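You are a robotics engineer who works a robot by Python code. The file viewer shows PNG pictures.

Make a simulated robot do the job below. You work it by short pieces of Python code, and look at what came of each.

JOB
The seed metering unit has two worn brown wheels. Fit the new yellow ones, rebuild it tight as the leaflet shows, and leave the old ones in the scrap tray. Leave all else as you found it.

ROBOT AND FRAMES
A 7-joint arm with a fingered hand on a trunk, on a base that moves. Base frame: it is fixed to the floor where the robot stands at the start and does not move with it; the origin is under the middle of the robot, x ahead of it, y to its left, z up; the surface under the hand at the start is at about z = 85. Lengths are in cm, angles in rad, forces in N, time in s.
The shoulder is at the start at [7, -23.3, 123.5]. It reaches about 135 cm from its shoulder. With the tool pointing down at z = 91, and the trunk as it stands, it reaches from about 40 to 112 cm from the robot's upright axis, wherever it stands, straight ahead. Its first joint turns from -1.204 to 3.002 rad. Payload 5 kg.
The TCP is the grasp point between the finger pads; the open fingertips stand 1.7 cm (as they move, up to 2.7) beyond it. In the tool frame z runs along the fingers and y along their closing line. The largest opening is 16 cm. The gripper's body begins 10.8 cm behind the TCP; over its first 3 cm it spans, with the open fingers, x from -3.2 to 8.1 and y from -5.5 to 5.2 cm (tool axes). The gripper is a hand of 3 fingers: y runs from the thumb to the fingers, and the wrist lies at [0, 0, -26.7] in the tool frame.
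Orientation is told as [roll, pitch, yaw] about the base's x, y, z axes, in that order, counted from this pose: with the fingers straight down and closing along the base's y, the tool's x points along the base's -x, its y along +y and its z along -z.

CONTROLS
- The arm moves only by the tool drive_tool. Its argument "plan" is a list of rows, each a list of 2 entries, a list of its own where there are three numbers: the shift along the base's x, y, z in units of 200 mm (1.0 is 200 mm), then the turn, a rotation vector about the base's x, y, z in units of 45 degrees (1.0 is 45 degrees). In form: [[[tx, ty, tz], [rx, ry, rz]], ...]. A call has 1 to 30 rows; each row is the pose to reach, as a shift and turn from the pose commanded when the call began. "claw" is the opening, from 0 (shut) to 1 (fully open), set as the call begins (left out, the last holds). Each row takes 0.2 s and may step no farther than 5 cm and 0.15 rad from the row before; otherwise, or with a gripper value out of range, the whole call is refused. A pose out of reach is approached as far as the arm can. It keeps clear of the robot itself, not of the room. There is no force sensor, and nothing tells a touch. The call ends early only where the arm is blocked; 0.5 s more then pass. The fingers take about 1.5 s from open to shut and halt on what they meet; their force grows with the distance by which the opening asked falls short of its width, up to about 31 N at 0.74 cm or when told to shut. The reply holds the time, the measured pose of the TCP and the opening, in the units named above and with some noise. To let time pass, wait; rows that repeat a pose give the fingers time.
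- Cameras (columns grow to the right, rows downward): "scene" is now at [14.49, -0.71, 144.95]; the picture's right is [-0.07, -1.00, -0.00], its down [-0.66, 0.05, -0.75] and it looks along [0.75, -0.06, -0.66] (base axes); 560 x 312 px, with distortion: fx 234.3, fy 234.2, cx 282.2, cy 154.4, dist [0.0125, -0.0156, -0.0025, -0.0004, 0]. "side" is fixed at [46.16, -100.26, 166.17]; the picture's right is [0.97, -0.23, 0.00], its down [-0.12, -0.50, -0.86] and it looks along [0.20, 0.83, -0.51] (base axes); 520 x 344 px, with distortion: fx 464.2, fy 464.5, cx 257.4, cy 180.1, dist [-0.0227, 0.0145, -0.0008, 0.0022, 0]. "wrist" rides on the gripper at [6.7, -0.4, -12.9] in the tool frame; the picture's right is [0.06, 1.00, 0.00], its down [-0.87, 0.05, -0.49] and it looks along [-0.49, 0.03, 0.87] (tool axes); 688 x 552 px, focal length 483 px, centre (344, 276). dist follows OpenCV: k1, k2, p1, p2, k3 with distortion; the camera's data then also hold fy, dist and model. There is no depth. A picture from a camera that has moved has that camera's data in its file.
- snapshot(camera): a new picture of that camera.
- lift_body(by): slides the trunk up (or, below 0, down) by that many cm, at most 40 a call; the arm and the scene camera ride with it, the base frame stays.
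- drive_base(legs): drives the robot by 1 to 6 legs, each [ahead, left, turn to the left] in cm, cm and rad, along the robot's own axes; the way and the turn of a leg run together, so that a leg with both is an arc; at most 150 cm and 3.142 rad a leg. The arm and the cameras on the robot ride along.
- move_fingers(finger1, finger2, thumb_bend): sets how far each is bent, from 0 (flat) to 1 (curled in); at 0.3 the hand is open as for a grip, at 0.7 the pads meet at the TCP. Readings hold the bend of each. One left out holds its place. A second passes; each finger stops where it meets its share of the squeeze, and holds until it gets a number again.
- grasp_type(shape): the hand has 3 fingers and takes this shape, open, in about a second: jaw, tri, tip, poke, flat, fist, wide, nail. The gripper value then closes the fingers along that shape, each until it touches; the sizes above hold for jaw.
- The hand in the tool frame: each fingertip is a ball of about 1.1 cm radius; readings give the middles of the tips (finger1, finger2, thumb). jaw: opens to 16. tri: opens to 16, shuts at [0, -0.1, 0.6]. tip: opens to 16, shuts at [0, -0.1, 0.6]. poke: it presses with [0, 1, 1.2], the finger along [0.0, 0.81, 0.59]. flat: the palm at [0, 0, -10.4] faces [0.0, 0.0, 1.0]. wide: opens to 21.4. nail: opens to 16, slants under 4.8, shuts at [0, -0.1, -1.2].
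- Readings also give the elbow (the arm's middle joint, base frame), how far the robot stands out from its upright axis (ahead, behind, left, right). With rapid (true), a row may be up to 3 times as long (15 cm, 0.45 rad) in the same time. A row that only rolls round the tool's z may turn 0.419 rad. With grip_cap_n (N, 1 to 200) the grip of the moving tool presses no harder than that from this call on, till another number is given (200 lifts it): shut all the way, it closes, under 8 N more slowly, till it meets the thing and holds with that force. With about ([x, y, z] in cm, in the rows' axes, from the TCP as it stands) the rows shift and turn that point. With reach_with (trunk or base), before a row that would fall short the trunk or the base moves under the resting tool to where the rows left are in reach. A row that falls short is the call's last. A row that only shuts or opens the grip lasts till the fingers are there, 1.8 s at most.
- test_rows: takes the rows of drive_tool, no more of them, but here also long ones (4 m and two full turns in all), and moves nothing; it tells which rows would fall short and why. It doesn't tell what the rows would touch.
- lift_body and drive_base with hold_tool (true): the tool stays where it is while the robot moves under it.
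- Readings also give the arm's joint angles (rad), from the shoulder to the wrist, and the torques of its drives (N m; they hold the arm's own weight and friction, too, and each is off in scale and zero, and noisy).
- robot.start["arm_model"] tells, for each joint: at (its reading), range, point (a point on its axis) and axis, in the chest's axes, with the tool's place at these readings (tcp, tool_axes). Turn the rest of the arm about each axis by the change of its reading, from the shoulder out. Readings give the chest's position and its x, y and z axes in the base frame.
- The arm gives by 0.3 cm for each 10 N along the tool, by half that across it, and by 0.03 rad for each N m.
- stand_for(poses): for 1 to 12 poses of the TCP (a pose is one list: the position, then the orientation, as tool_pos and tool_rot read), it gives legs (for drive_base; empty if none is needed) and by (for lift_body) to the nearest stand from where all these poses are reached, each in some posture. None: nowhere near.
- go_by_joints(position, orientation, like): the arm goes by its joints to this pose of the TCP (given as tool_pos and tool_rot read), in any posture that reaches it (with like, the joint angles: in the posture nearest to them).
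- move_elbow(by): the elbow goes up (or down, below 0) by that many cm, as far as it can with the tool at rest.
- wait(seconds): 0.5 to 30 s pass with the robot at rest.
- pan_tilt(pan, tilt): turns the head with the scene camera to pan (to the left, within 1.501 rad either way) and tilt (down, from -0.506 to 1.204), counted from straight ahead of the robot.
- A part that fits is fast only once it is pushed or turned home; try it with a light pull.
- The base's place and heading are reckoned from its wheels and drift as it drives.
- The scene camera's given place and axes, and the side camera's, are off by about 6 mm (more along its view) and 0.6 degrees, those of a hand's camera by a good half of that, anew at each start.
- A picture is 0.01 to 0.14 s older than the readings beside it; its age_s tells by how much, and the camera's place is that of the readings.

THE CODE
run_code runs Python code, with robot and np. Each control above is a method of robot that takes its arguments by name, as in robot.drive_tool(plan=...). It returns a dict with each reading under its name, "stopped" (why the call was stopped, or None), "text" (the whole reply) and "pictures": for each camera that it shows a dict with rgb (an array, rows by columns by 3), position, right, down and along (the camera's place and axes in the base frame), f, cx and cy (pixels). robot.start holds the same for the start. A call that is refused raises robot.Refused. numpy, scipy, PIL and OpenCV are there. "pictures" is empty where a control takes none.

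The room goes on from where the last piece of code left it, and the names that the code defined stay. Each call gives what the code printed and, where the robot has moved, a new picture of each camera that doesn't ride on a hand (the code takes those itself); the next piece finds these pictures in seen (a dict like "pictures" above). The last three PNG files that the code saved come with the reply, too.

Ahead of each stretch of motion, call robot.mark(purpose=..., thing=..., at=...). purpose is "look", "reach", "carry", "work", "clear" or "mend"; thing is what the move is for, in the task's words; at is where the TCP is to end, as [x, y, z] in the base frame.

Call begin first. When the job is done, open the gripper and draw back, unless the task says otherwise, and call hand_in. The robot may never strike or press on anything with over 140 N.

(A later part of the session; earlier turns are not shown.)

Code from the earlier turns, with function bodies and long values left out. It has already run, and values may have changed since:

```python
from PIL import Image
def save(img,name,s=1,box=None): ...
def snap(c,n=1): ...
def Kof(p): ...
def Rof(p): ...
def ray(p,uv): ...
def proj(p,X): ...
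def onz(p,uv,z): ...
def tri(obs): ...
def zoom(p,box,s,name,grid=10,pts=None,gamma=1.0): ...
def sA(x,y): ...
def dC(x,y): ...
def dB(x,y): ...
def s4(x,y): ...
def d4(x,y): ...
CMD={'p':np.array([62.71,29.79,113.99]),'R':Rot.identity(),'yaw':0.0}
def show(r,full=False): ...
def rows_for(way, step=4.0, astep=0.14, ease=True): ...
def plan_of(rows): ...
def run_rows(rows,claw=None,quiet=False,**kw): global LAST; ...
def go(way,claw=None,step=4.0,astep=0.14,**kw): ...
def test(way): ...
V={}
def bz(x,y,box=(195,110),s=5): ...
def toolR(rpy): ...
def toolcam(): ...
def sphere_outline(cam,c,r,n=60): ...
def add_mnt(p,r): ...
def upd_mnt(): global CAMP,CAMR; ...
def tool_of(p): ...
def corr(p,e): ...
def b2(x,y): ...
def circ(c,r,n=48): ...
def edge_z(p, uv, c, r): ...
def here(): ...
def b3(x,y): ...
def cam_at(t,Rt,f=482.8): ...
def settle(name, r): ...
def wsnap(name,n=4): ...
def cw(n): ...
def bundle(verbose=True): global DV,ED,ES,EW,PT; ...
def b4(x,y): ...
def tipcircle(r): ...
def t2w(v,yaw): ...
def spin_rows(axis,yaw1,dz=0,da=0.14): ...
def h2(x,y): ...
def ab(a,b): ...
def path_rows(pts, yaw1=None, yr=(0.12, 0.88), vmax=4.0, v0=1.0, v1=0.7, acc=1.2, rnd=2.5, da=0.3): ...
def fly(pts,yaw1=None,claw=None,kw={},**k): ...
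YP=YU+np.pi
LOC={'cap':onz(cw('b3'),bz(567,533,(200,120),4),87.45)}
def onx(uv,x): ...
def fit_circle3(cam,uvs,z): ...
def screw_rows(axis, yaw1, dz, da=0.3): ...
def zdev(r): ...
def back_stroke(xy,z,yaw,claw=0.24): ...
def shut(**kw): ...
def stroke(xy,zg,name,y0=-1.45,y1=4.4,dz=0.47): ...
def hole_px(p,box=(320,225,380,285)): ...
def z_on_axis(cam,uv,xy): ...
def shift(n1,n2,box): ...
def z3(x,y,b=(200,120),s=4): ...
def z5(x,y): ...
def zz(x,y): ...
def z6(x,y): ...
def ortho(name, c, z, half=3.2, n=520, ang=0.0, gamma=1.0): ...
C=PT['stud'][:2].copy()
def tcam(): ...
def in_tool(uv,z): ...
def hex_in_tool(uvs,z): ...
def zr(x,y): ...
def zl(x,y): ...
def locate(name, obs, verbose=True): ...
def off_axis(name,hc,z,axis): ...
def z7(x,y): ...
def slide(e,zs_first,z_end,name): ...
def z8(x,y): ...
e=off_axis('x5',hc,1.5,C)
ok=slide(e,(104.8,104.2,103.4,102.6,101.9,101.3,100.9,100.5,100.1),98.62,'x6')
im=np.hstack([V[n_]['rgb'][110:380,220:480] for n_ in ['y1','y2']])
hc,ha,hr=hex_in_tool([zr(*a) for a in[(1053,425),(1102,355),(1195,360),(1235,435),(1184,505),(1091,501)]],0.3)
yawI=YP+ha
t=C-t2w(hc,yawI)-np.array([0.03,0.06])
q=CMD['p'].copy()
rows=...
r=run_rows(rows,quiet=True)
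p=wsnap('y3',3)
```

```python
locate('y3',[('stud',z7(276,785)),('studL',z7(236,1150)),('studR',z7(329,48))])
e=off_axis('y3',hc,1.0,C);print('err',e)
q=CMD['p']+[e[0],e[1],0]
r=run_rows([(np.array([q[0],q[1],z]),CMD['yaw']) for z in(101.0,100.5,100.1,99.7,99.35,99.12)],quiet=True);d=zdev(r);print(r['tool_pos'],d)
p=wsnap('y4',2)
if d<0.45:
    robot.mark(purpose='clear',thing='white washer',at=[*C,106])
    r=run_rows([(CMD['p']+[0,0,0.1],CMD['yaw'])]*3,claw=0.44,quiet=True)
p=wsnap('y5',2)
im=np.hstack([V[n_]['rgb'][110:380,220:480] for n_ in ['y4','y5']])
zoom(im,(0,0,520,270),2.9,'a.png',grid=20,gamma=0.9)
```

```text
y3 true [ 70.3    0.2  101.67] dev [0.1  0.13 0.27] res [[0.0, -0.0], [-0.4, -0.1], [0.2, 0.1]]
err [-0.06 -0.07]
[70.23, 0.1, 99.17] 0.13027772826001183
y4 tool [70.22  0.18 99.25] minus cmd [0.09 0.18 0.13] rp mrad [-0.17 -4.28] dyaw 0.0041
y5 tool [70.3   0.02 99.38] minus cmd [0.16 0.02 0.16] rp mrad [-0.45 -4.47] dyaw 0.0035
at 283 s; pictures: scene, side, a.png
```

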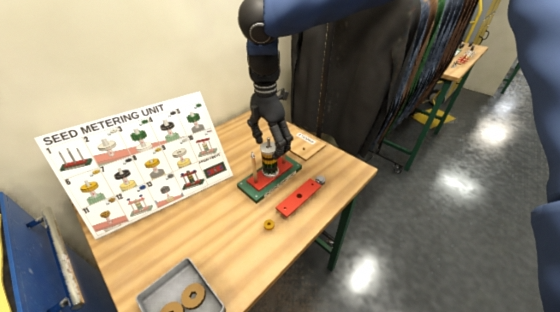

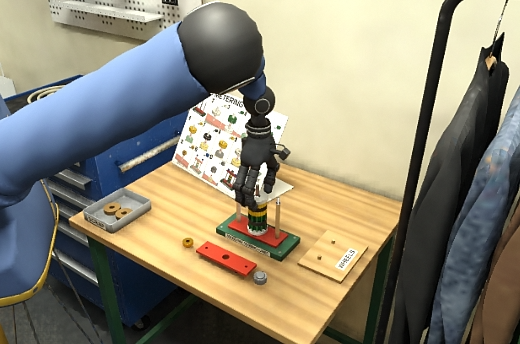

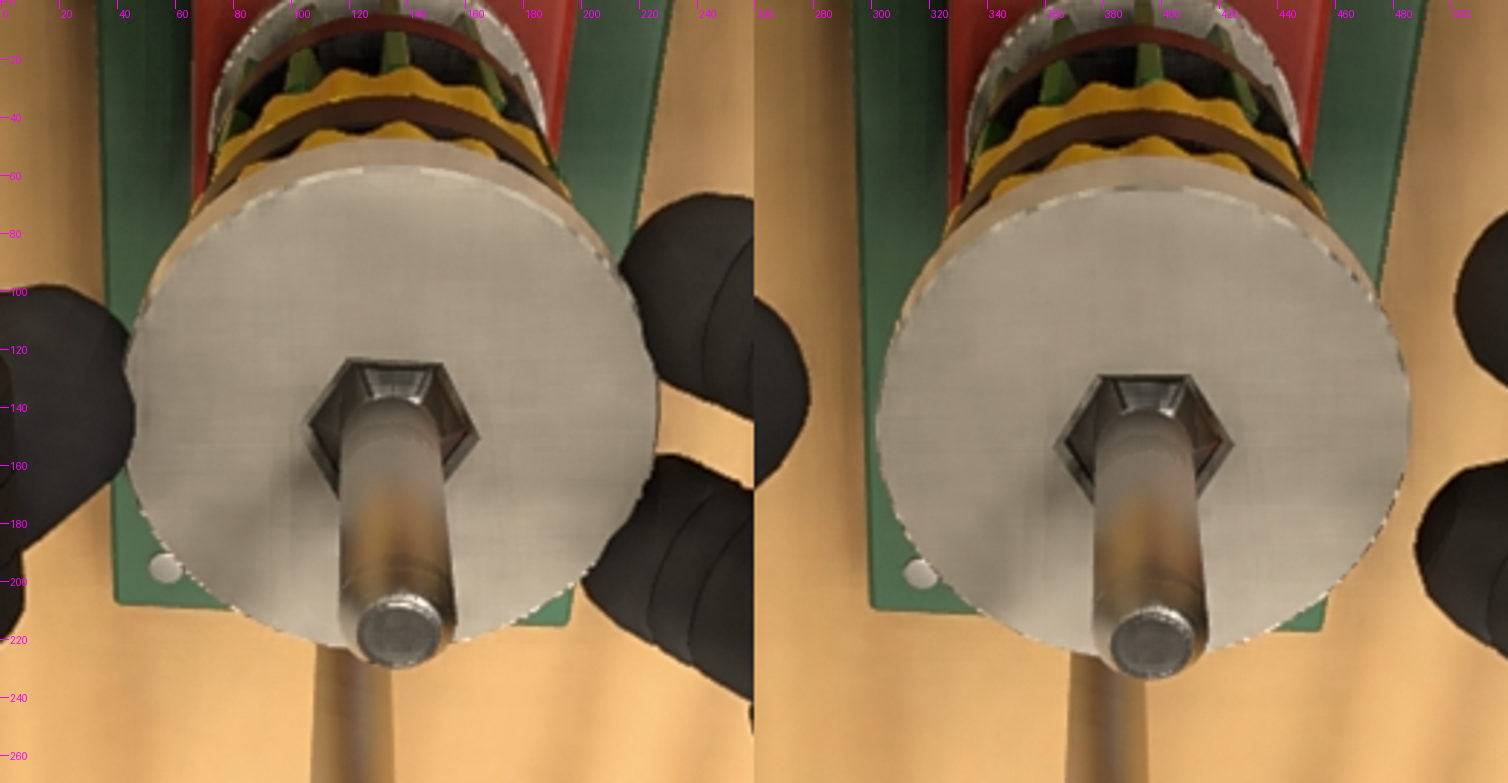

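```python
q=CMD['p'].copy();t=LOC['plate'][:2]-np.array([0.05,0.05])
robot.mark(purpose='reach',thing='red top plate',at=[*t,87.55])
r=fly([(q[0],q[1],107),(*t,105),(*t,87.44)],YP,claw=0.40,rnd=2.5,v1=0.4,kw=dict(quiet=True));show(r);print(zdev(r))
r=run_rows([(CMD['p'].copy(),CMD['yaw'])]*5,claw=0.0,quiet=True,grip_cap_n=15);show(r,True)
p=wsnap('z1',3)
robot.mark(purpose='carry',thing='red top plate',at=[*C,100.45])
if 4.2<r['width']<4.75:
    q=CMD['p'].copy()
    r=run_rows([(q+[0,0,z],CMD['yaw']) for z in(0.3,0.9,1.8,3)],quiet=True);show(r)
p=wsnap('z2',3)
Image.fromarray(np.hstack([V[n_]['rgb'][:480,200:520] for n_ in ['z1','z2']])).resize((1440,1080),Image.LANCZOS).save('w.png')
```

```text
t 285.9 pos [59.58, -8.79, 87.65] rot [0.0, -0.004, 2.295] w 6.41 stop None | cmd [59.32 -8.78 87.44] 2.297
   tips [[1.37, 4.23, 0.65], [-1.46, 4.25, 0.59], [0.0, -4.43, 0.52]] q [1.993, 0.482, -2.105, 2.196, -1.094, 0.115, -0.654]
0.20005791195848133
t 288.0 pos [59.6, -8.78, 87.65] rot [-0.001, -0.004, 2.295] w 4.44 stop None | cmd [59.32 -8.78 87.44] 2.297
   tips [[1.53, 3.24, 0.63], [-1.47, 3.19, 0.59], [0.04, -3.25, 0.44]] q [1.993, 0.482, -2.105, 2.196, -1.093, 0.115, -0.654]
   tq [46.42, -2.21, 13.95, -3.65, -0.01, -0.05, -0.99] chest [0.53, -0.35, 123.54] elbow [54.41, -46.63, 142.87]
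z1 tool [59.55 -8.72 87.64] minus cmd [0.23 0.06 0.2 ] rp mrad [-0.86 -3.46] dyaw -0.0011
t 289.3 pos [59.4, -8.68, 90.46] rot [-0.001, -0.004, 2.295] w 4.44 stop None | cmd [59.32 -8.78 90.44] 2.297
   tips [[1.53, 3.24, 0.63], [-1.47, 3.19, 0.59], [0.04, -3.25, 0.44]] q [2.03, 0.496, -2.077, 2.208, -1.115, 0.162, -0.648]
z2 tool [59.38 -8.64 90.56] minus cmd [0.06 0.14 0.12] rp mrad [-1.19 -3.76] dyaw -0.0007
at 289 s; pictures: scene, side, w.png
```

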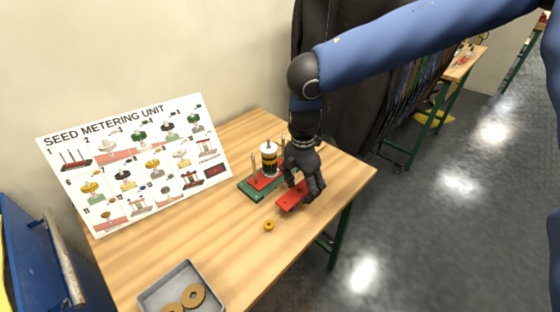

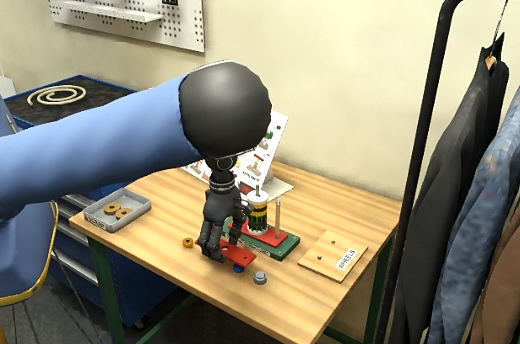

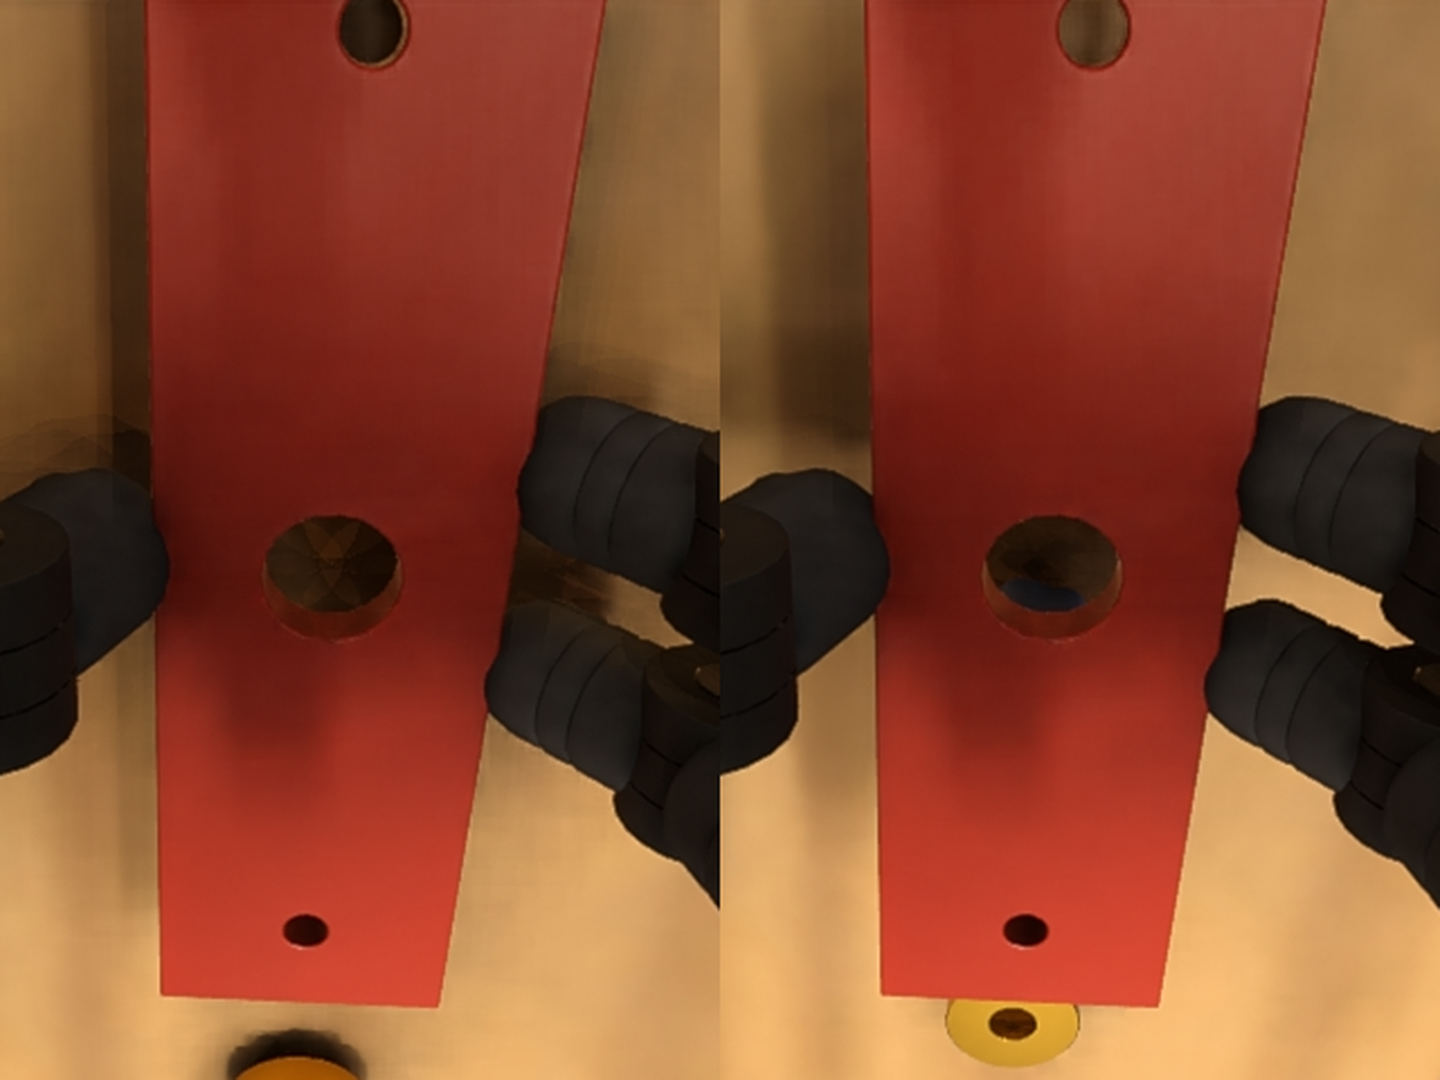

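```python
Hh=np.array([in_tool(zz(*a),0.24)[:2] for a in[(1093,29),(1052,579),(1025,931)]]);print(Hh,np.linalg.norm(Hh[0]-Hh[2]),np.linalg.norm(PT['studR']-PT['studL']))
hc=(Hh[0]+Hh[2])/2;dd=Hh[0]-Hh[2];th=np.arctan2(dd[1],dd[0])
ds=(PT['studR']-PT['studL'])[:2];aS=np.arctan2(ds[1],ds[0]);CM=(PT['studR']+PT['studL'])[:2]/2
yawI=aS+np.pi+th;print(yawI,YP,CM,C)
t=CM-t2w(hc,yawI)-np.array([0.05,0.08])
q=CMD['p'].copy()
rows=path_rows([(q[0],q[1],106),(*t,106.5),(*t,104.2)],yawI,rnd=3,v0=1.5,v1=0.9,da=0.148)+[(np.array([*t,z]),yawI) for z in(103.5,102.9,102.4)]
r=run_rows(rows,quiet=True);show(r,True)
p=wsnap('z3',3);zoom(p,(260,0,460,450),2.8,'a.png',grid=20,gamma=0.7)
zoom(p,(340,0,400,50),12,'b.png',grid=10,gamma=0.8)
zoom(snap('side',6),(215,160,305,230),12,'c.png',grid=5,gamma=0.8)
```

```text
[[ 6.45  0.04]
 [-0.04  0.04]
 [-6.52  0.04]] 12.96994450467265 12.958391707056167
2.2961337611197443 2.2966134150425326 [69.97  0.06] [69.97  0.05]
t 292.4 pos [69.93, -0.08, 102.54] rot [-0.001, -0.004, 2.295] w 4.41 stop None | cmd [ 69.97  -0.03 102.4 ] 2.296
   tips [[1.53, 3.24, 0.63], [-1.47, 3.19, 0.59], [0.04, -3.25, 0.44]] q [2.136, 0.333, -2.004, 1.894, -1.18, 0.428, -0.768]
   tq [49.59, 1.65, 14.92, -8.01, -0.16, 0.09, -0.99] chest [0.56, -0.29, 123.38] elbow [53.59, -38.62, 151.17]
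z3 tool [ 69.94  -0.04 102.57] minus cmd [-0.03 -0.01  0.17] rp mrad [-0.09 -3.93] dyaw -0.0001
at 292 s; pictures: scene, side, a.png, b.png, c.png
```

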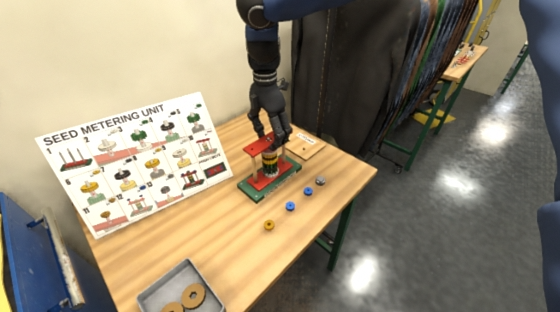

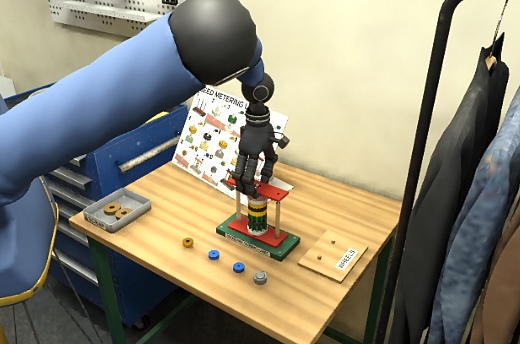

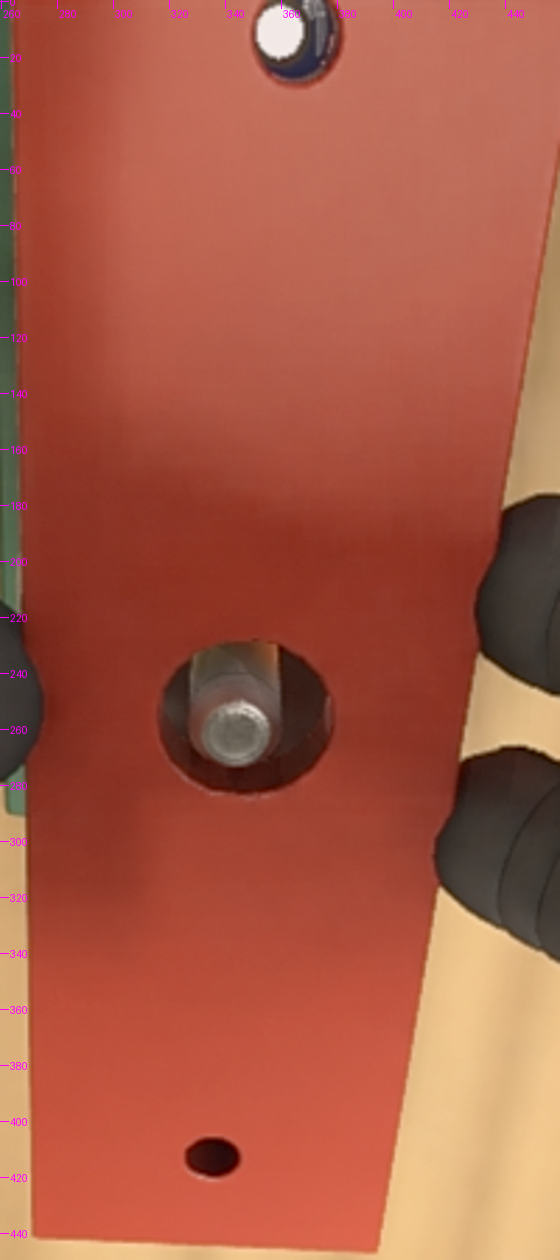

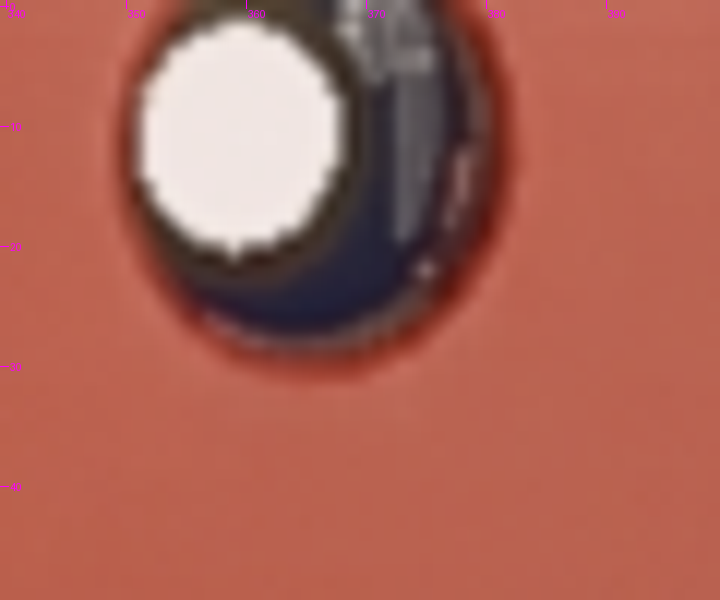

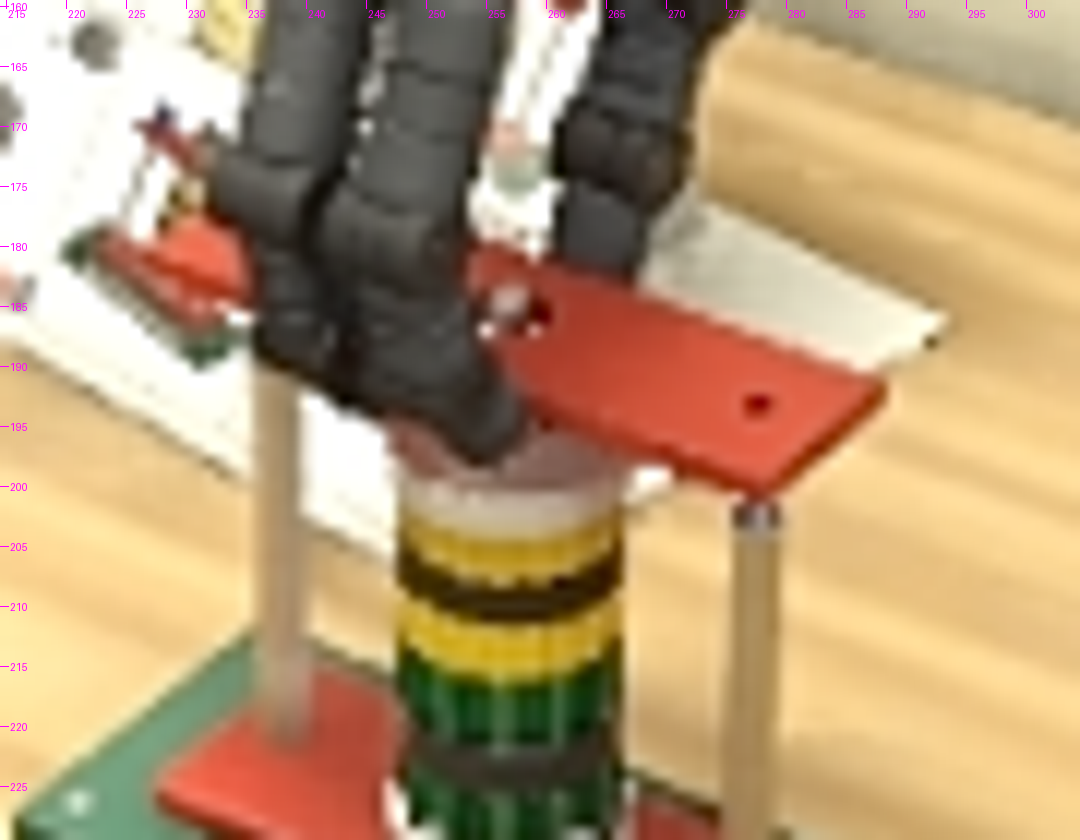

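```python
locate('z3',[('stud',z7(236,733)),('studR',bz(239,136,(340,0),12))])
e=off_axis('z3',hc,0.6,CM);eR=off_axis('z3',Hh[0],0.6,PT['studR']);eL=off_axis('z3',Hh[2],0.6,PT['studL']);print(e,eR,eL)
dy=float((eR-eL)@np.array([-np.sin(aS),np.cos(aS)])/12.96);print(dy)
q=CMD['p']+[e[0],e[1],0]
r=run_rows([(np.array([q[0],q[1],z]),CMD['yaw']+dy) for z in(102.35,102.1,101.8,101.5,101.2)],quiet=True);d=zdev(r);show(r,True);print(d)
p=wsnap('z4',3);zoom(p,(260,0,460,450),2.8,'a.png',grid=20,gamma=0.7)
```

```text
z3 true [ 69.94  -0.01 102.57] dev [-0.04  0.02  0.17] res [[-0.1, -0.0], [0.0, 0.1]]
[0.09 0.06] [0.08 0.06] [0.09 0.05]
0.00023443920024072547
t 293.8 pos [70.18, 0.08, 101.25] rot [0.0, -0.004, 2.295] w 4.41 stop None | cmd [ 70.06   0.03 101.2 ] 2.296
   tips [[1.53, 3.24, 0.63], [-1.47, 3.19, 0.59], [0.04, -3.25, 0.44]] q [2.128, 0.328, -2.019, 1.892, -1.162, 0.415, -0.764]
   tq [49.95, 2.82, 16.91, -9.15, 0.28, -0.31, -0.69] chest [0.55, -0.29, 123.37] elbow [53.86, -38.39, 150.75]
0.10026076508239612
z4 tool [ 70.13   0.11 101.3 ] minus cmd [0.07 0.08 0.1 ] rp mrad [ 0.22 -4.26] dyaw -0.0011
at 294 s; pictures: scene, side, a.png
```

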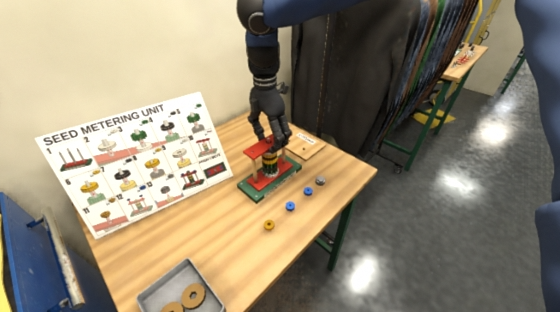

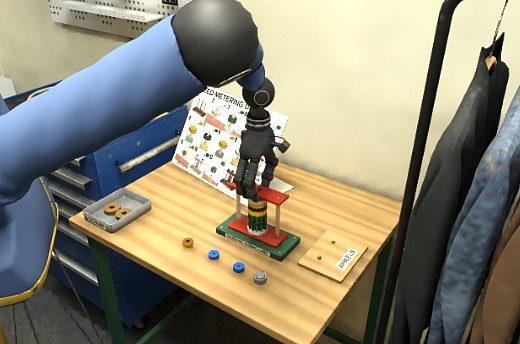

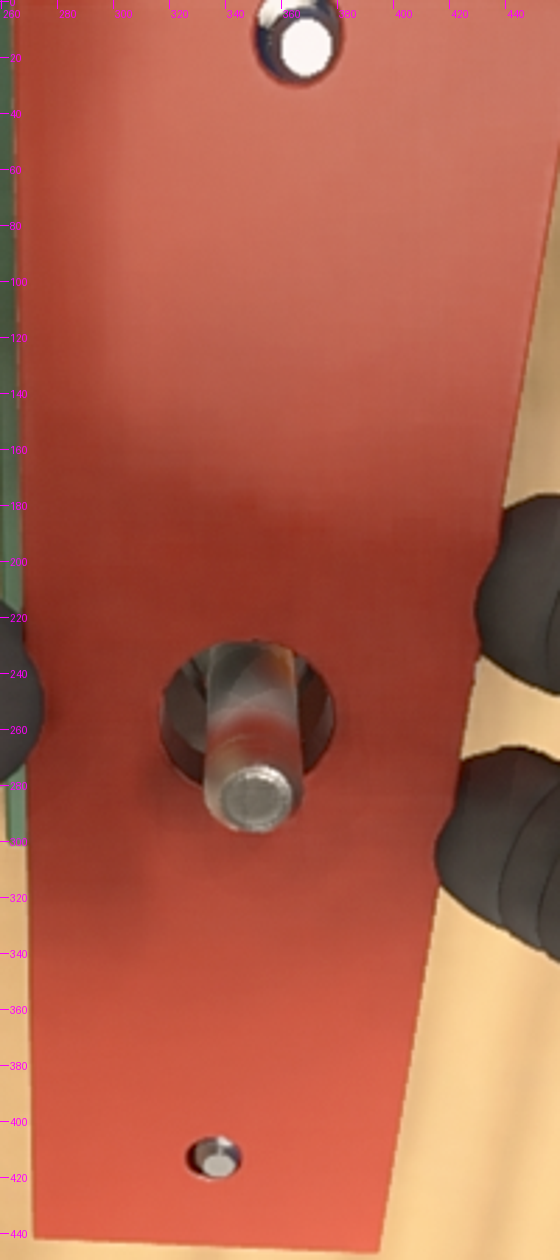

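```python
locate('z4',[('stud',z7(254,798)),('studR',z7(307,48)),('studL',z7(218,1164))])
e=off_axis('z4',Hh[1],0.4,C);print(e)
q=CMD['p']+[e[0],e[1],0]
r=run_rows([(np.array([q[0],q[1],z]),CMD['yaw']) for z in(100.9,100.55,100.28)],quiet=True);d=zdev(r);show(r,True);print(d)
p=wsnap('z5',3);zoom(p,(260,0,460,450),2.8,'a.png',grid=20,gamma=0.7)
```

```text
z4 true [ 70.13   0.06 101.38] dev [0.08 0.03 0.18] res [[0.4, 0.1], [-0.3, -0.3], [0.1, 0.4]]
[-0.1  -0.02]
t 294.7 pos [70.12, 0.07, 100.35] rot [-0.001, -0.004, 2.295] w 4.41 stop None | cmd [ 69.95   0.02 100.28] 2.296
   tips [[1.53, 3.24, 0.63], [-1.47, 3.19, 0.59], [0.04, -3.25, 0.44]] q [2.117, 0.328, -2.023, 1.895, -1.157, 0.401, -0.761]
   tq [49.57, 2.38, 15.86, -8.37, -0.61, -0.35, -1.0] chest [0.56, -0.28, 123.37] elbow [54.41, -38.09, 150.32]
0.18078386407393054
z5 tool [ 70.09   0.07 100.46] minus cmd [0.13 0.06 0.18] rp mrad [-0.68 -4.35] dyaw -0.0011
at 295 s; pictures: scene, side, a.png
```

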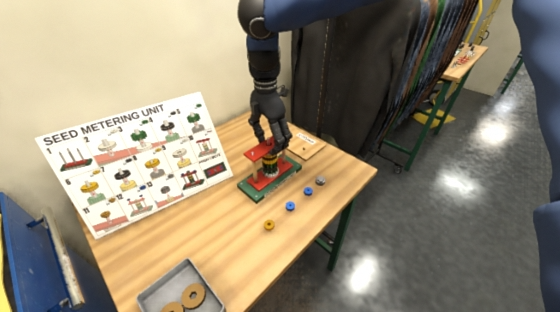

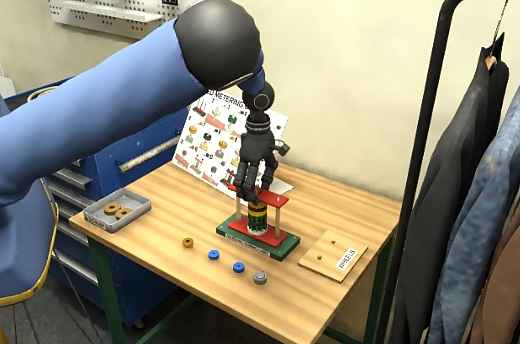

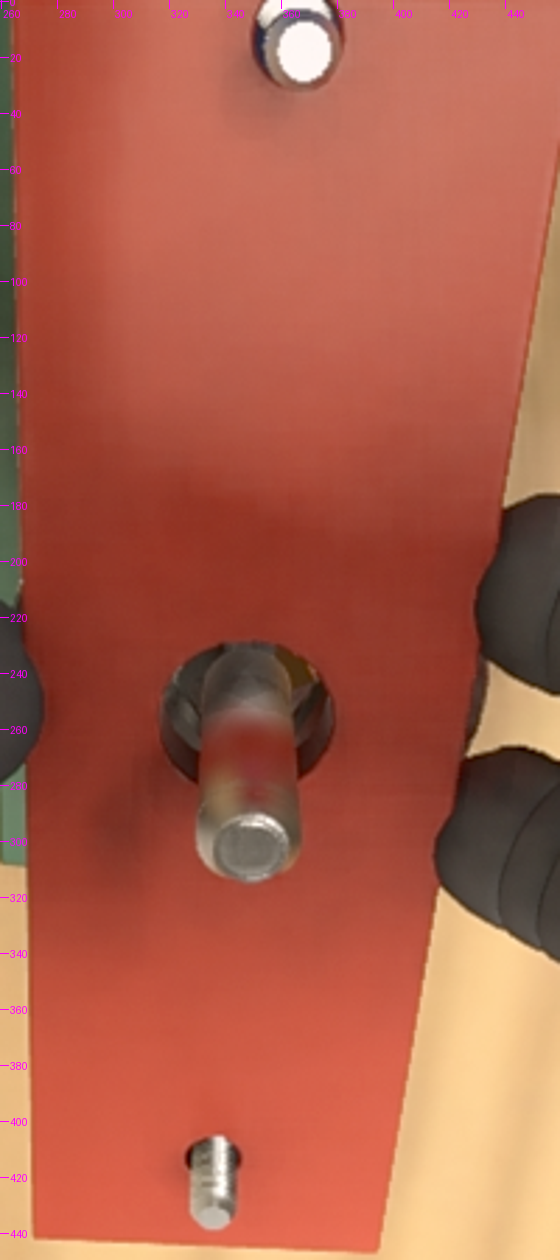

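```python
robot.mark(purpose='clear',thing='red top plate',at=[*C,106])
r=run_rows([(CMD['p']+[0,0,0.05],CMD['yaw'])]*3,claw=0.38,quiet=True)
p=wsnap('z6',2)
q=CMD['p'].copy();t=PT['pbush'][:2]-np.array([0.08,0.08])
robot.mark(purpose='reach',thing='brass bush',at=[*t,87.1])
r=fly([(q[0],q[1],106.5),(*ab(-8,-9),105.5),(*t,98),(*t,87.0)],YP,rnd=3,v1=0.4,kw=dict(quiet=True));show(r);print(zdev(r))
p=wsnap('A1',3)
Image.fromarray(np.hstack([V[n_]['rgb'][:480,200:520] for n_ in ['z6','A1']])).resize((1440,1080),Image.LANCZOS).save('w.png')
```

```text
z6 tool [ 70.09   0.04 100.51] minus cmd [0.14 0.02 0.18] rp mrad [-0.74 -4.14] dyaw -0.0012
t 299.1 pos [50.48, 1.17, 87.09] rot [0.0, -0.004, 2.295] w 6.08 stop None | cmd [50.45  1.06 87.  ] 2.297
   tips [[1.47, 4.15, 0.6], [-1.53, 4.05, 0.66], [0.03, -4.19, 0.51]] q [1.962, 0.283, -2.012, 2.299, -1.084, 0.072, -0.344]
0.15494683063803905
A1 tool [50.44  1.25 87.15] minus cmd [-0.01  0.19  0.15] rp mrad [-0.21 -4.23] dyaw -0.001
at 299 s; pictures: scene, side, w.png
```

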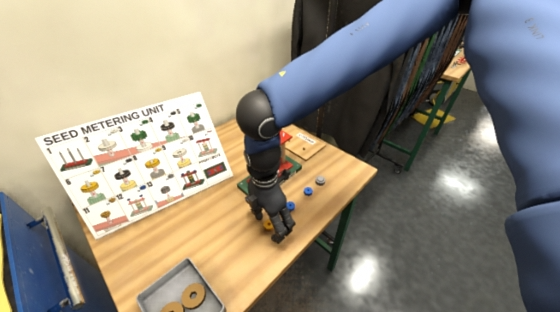

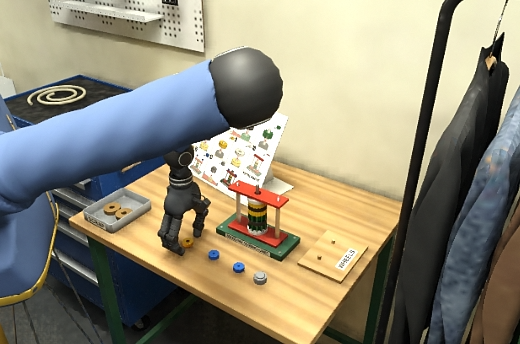

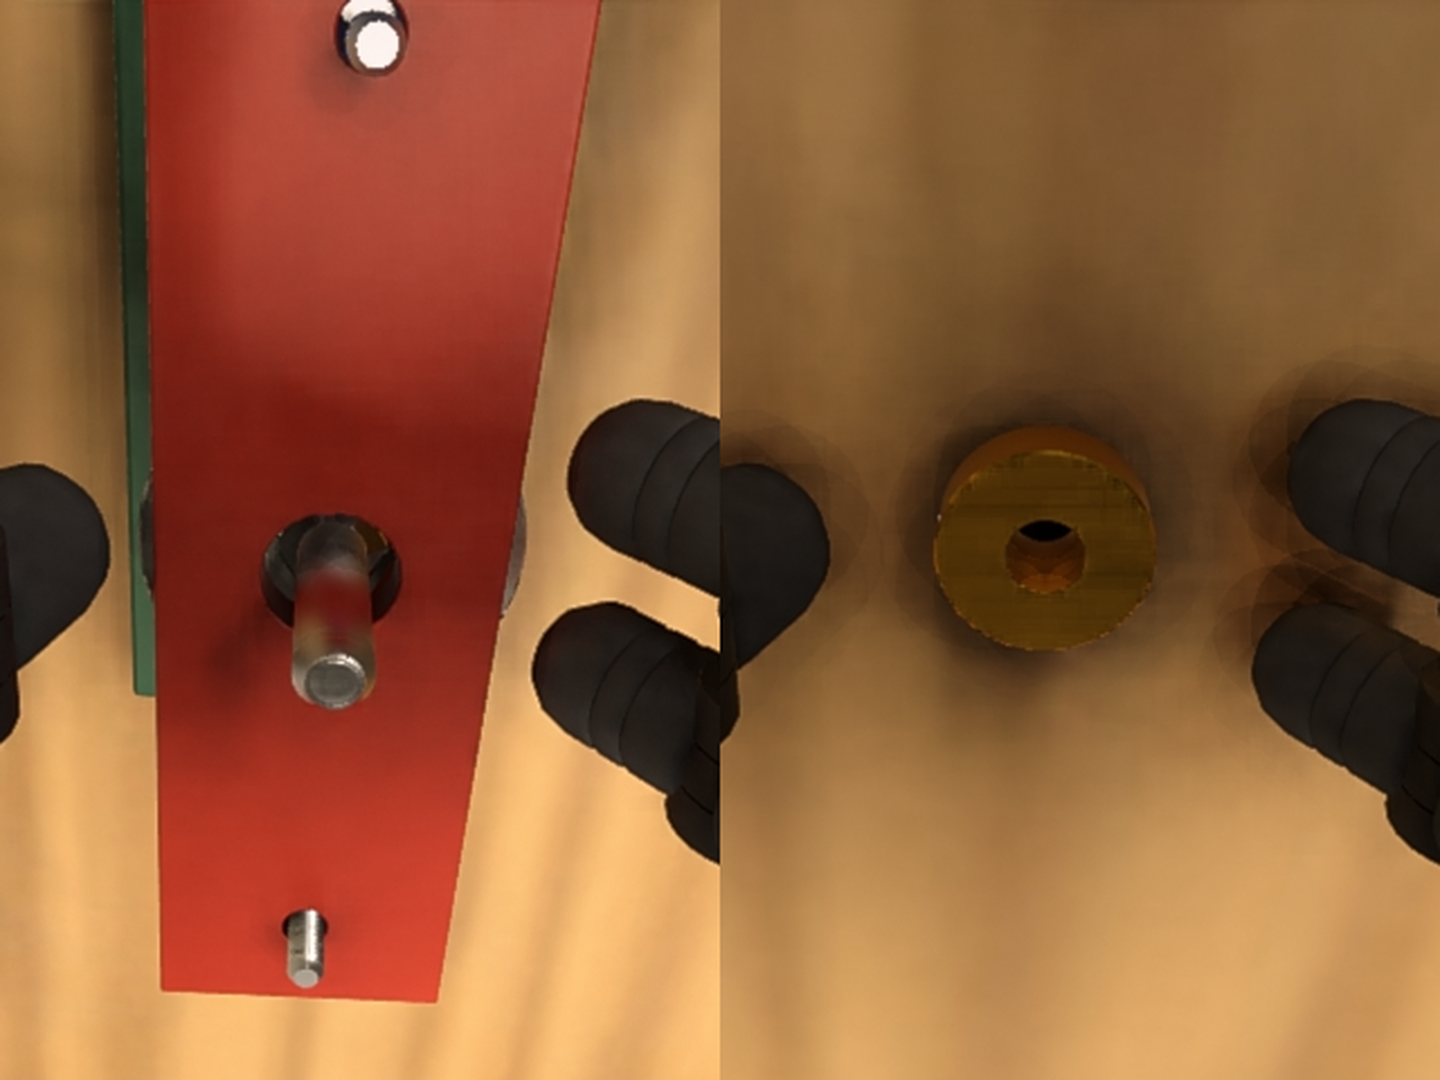

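```python
r=run_rows([(CMD['p']+[0,0,-0.05],CMD['yaw'])]*7,claw=0.0,quiet=True,grip_cap_n=15);show(r,True);print(tipcircle(r))
p=wsnap('A2',3)
robot.mark(purpose='carry',thing='brass bush',at=[*C,102.05])
if 2.2<tipcircle(r)[1]<2.6:
    q=CMD['p'].copy()
    r=run_rows([(q+[0,0,z],CMD['yaw']) for z in(0.3,0.9,1.8,3)],quiet=True);print(tipcircle(r))
p=wsnap('A3',3)
im=np.hstack([V[n_]['rgb'][160:330,260:430] for n_ in ['A2','A3']])
zoom(im,(0,0,340,170),4.4,'a.png',grid=20,gamma=0.6)
```

```text
t 301.9 pos [50.47, 1.17, 87.12] rot [-0.001, -0.004, 2.295] w 1.94 stop None | cmd [50.45  1.06 86.95] 2.297
   tips [[1.44, 2.18, 0.82], [-1.51, 1.77, 0.6], [0.03, -2.17, 0.5]] q [1.962, 0.283, -2.012, 2.3, -1.084, 0.07, -0.344]
   tq [44.8, 1.41, 12.9, -3.37, -0.01, -0.05, -1.01] chest [0.52, -0.22, 123.5] elbow [58.43, -35.45, 142.78]
(array([0.22, 0.17]), np.float64(2.3507474610215957))
A2 tool [50.44  1.25 87.18] minus cmd [-0.02  0.19  0.23] rp mrad [-1.12 -3.94] dyaw -0.0009
(array([0.18, 0.16]), np.float64(2.333913869372628))
A3 tool [50.5   1.16 90.16] minus cmd [0.04 0.11 0.21] rp mrad [-1.12 -3.28] dyaw -0.0015
at 303 s; pictures: scene, side, a.png
```

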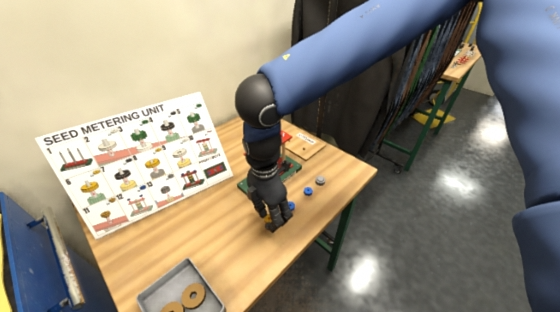

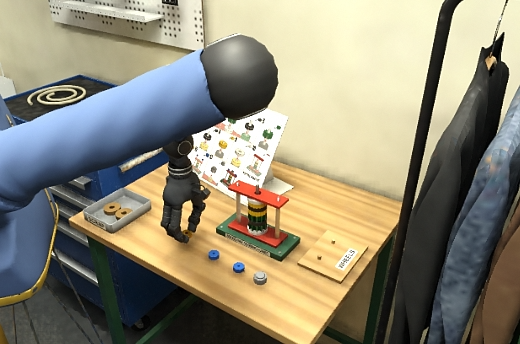

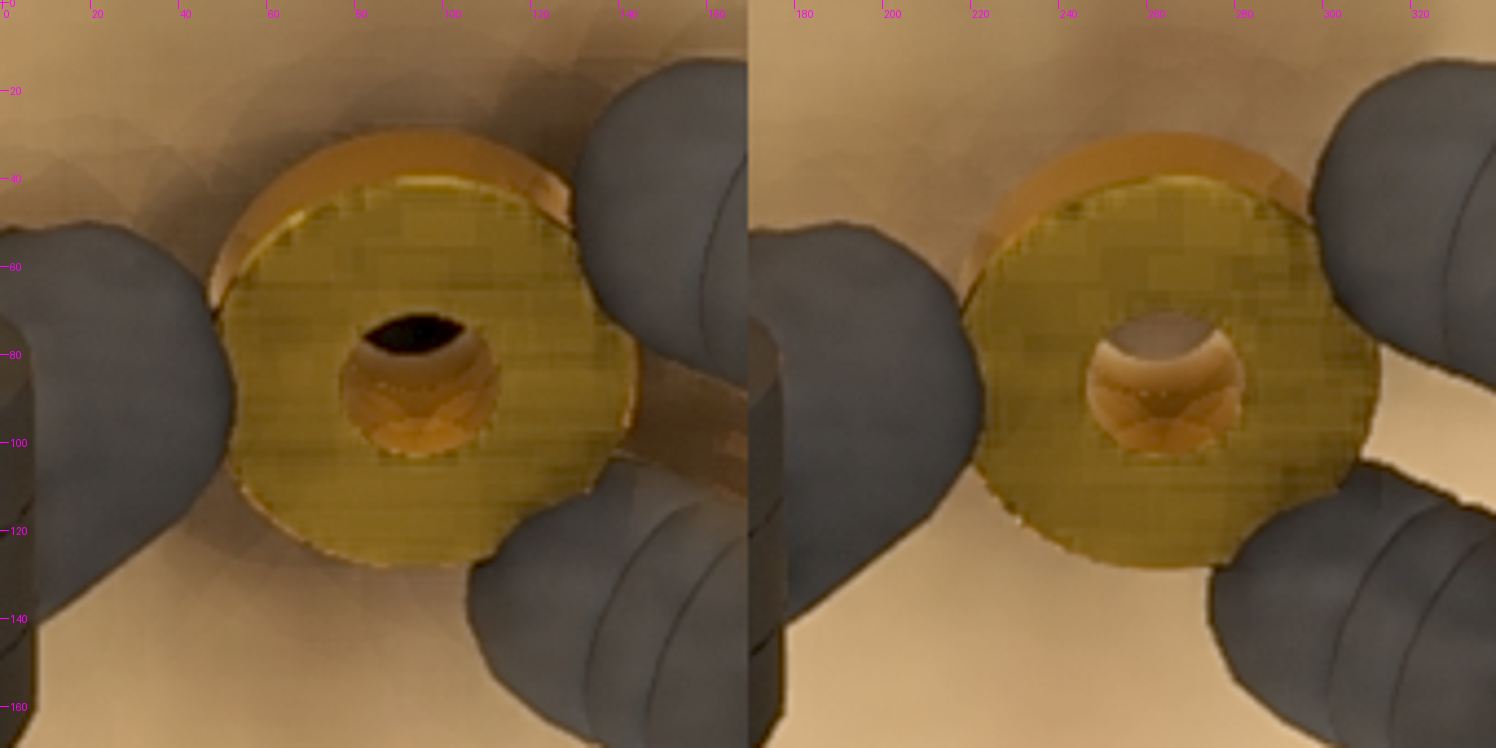

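```python
def qr(x,y): return (260+x/4.4-170-.5,160+y/4.4-.5)
def ql(x,y): return (260+x/4.4-.5,160+y/4.4-.5)
for f_,c_,l_,r_,b_ in[(ql,(419,385),(339,385),(499,385),(415,354)),(qr,(1165,385),(1085,385),(1245,385),(1163,361))]:
    top=in_tool(f_(*c_),0.48);rad=np.linalg.norm(in_tool(f_(*l_),0.48)-in_tool(f_(*r_),0.48))/2
    bot=in_tool(f_(*b_),2.05)+[rad,0,0];print(top,rad,bot)
hc=(top[:2]*0.3+bot[:2]*0.7)
t=C-t2w(hc,YP)-np.array([0.05,0.06])
q=CMD['p'].copy()
r=fly([(q[0],q[1],104),(*ab(-6,-7),107.5),(*t,107.5),(*t,105.1)],YP,rnd=3,v0=1.5,v1=0.4,kw=dict(quiet=True));show(r,True)
p=wsnap('A4',3);zoom(p,(260,0,460,450),2.8,'a.png',grid=20,gamma=0.7)
zoom(p,(290,170,420,310),7,'b.png',grid=10,gamma=0.6)
```

```text
[0.18 0.27 0.48] 0.5530388159775874 [0.23 0.31 2.05]
[0.18 0.25 0.48] 0.5530360960024638 [0.18 0.31 2.05]
t 306.0 pos [70.21, 0.42, 105.34] rot [0.0, -0.004, 2.295] w 1.95 stop None | cmd [ 70.02   0.32 105.1 ] 2.297
   tips [[1.49, 2.09, 0.56], [-1.51, 1.77, 0.6], [0.03, -2.17, 0.5]] q [2.169, 0.325, -1.993, 1.873, -1.194, 0.473, -0.778]
   tq [48.96, 3.88, 13.57, -8.72, 0.03, -0.02, -1.04] chest [0.56, -0.23, 123.48] elbow [52.63, -38.09, 152.98]
A4 tool [ 70.21   0.49 105.37] minus cmd [0.2  0.17 0.27] rp mrad [-0.27 -3.5 ] dyaw -0.0013
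at 306 s; pictures: scene, side, a.png, b.png
```

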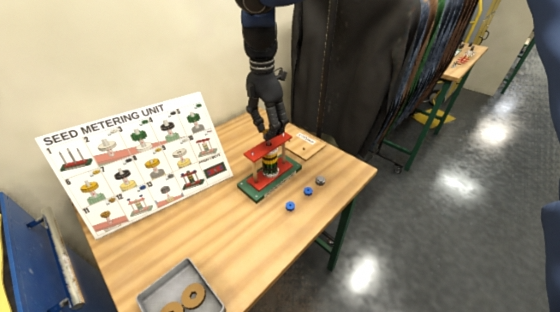

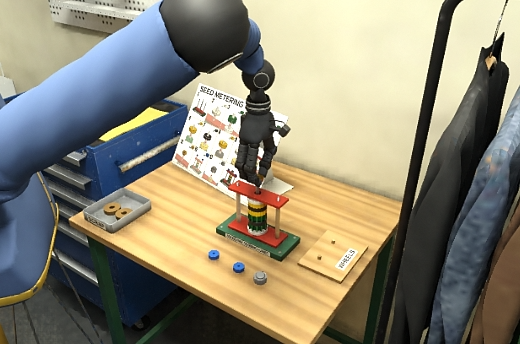

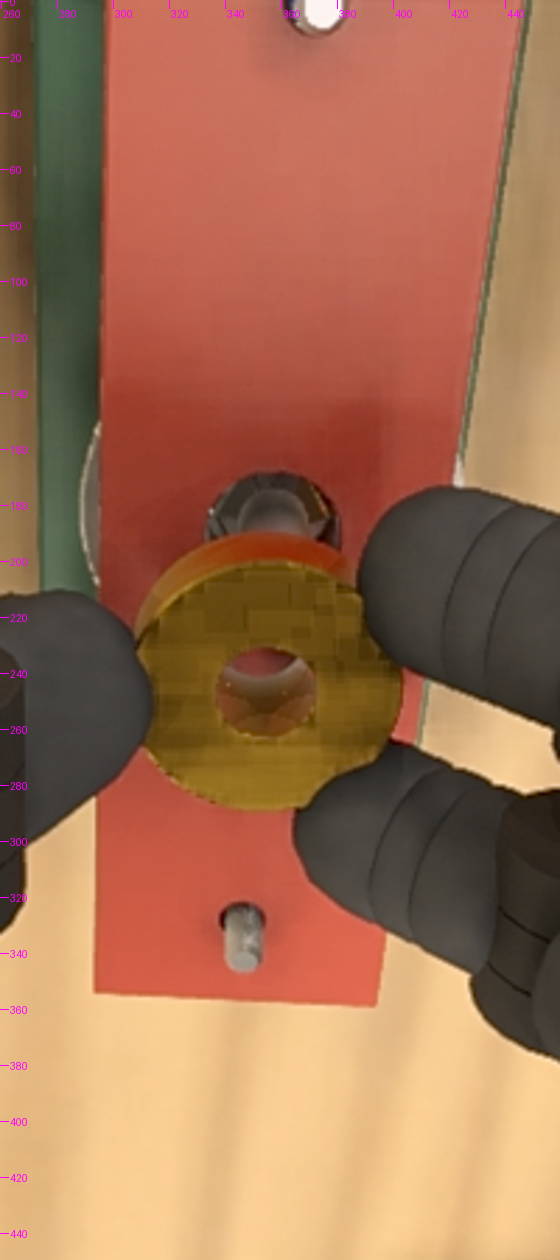

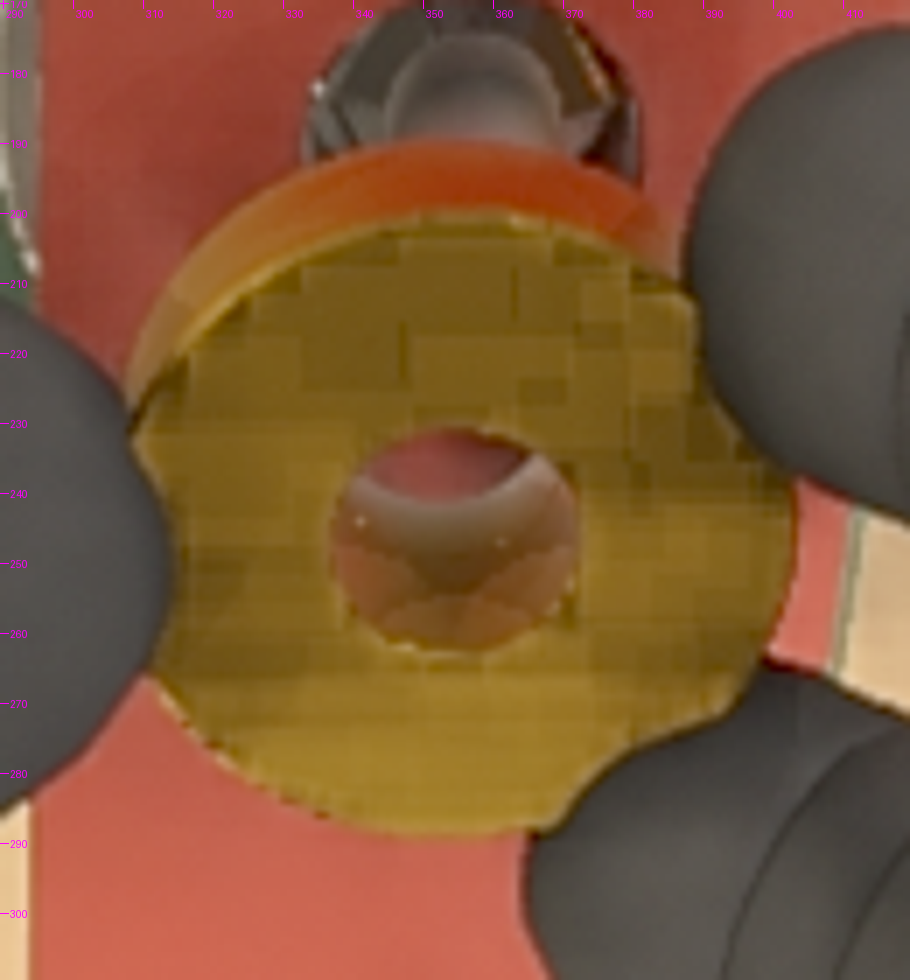

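```python
def z9(x,y): return bz(x,y,(290,170),7)
locate('A4',[('studR',z7(321,8)),('studL',z7(243,959))])
top=in_tool(z9(455,540),0.48);bot=in_tool(z9(437,505),2.05)+[0.55,0,0];print(top,bot)
hc=(top[:2]*0.3+bot[:2]*0.7)
e=off_axis('A4',hc,2.0,C);print(e)
q=CMD['p']+[e[0],e[1],0]
r=run_rows([(np.array([q[0],q[1],z]),CMD['yaw']) for z in(104.9,104.7)],quiet=True)
p=wsnap('A5',3)
def track(n0,n1,uv,h=9):
    x,y=int(round(uv[0])),int(round(uv[1]));s,sc=shift(n0,n1,(x-h,max(0,y-h),x+h,y+h));return np.array(uv)+s,sc
a,sa=track('A4','A5',z7(243,959));print(a,sa)
zoom(p,(260,0,460,450),2.8,'a.png',grid=20,gamma=0.7,pts=[a])
zoom(p,(290,170,420,310),7,'b.png',grid=10,gamma=0.6)
```

```text
A4 true [ 70.18   0.5  105.41] dev [0.16 0.19 0.31] res [[0.0, -0.0], [0.0, 0.3]]
[0.19 0.26 0.48] [0.16 0.25 2.05]
[-0.14 -0.16]
A5 tool [ 69.99   0.32 104.83] minus cmd [0.11 0.16 0.13] rp mrad [-0.34 -3.35] dyaw -0.0004
[339.8  349.95] 0.67
at 307 s; pictures: scene, side, a.png, b.png
```

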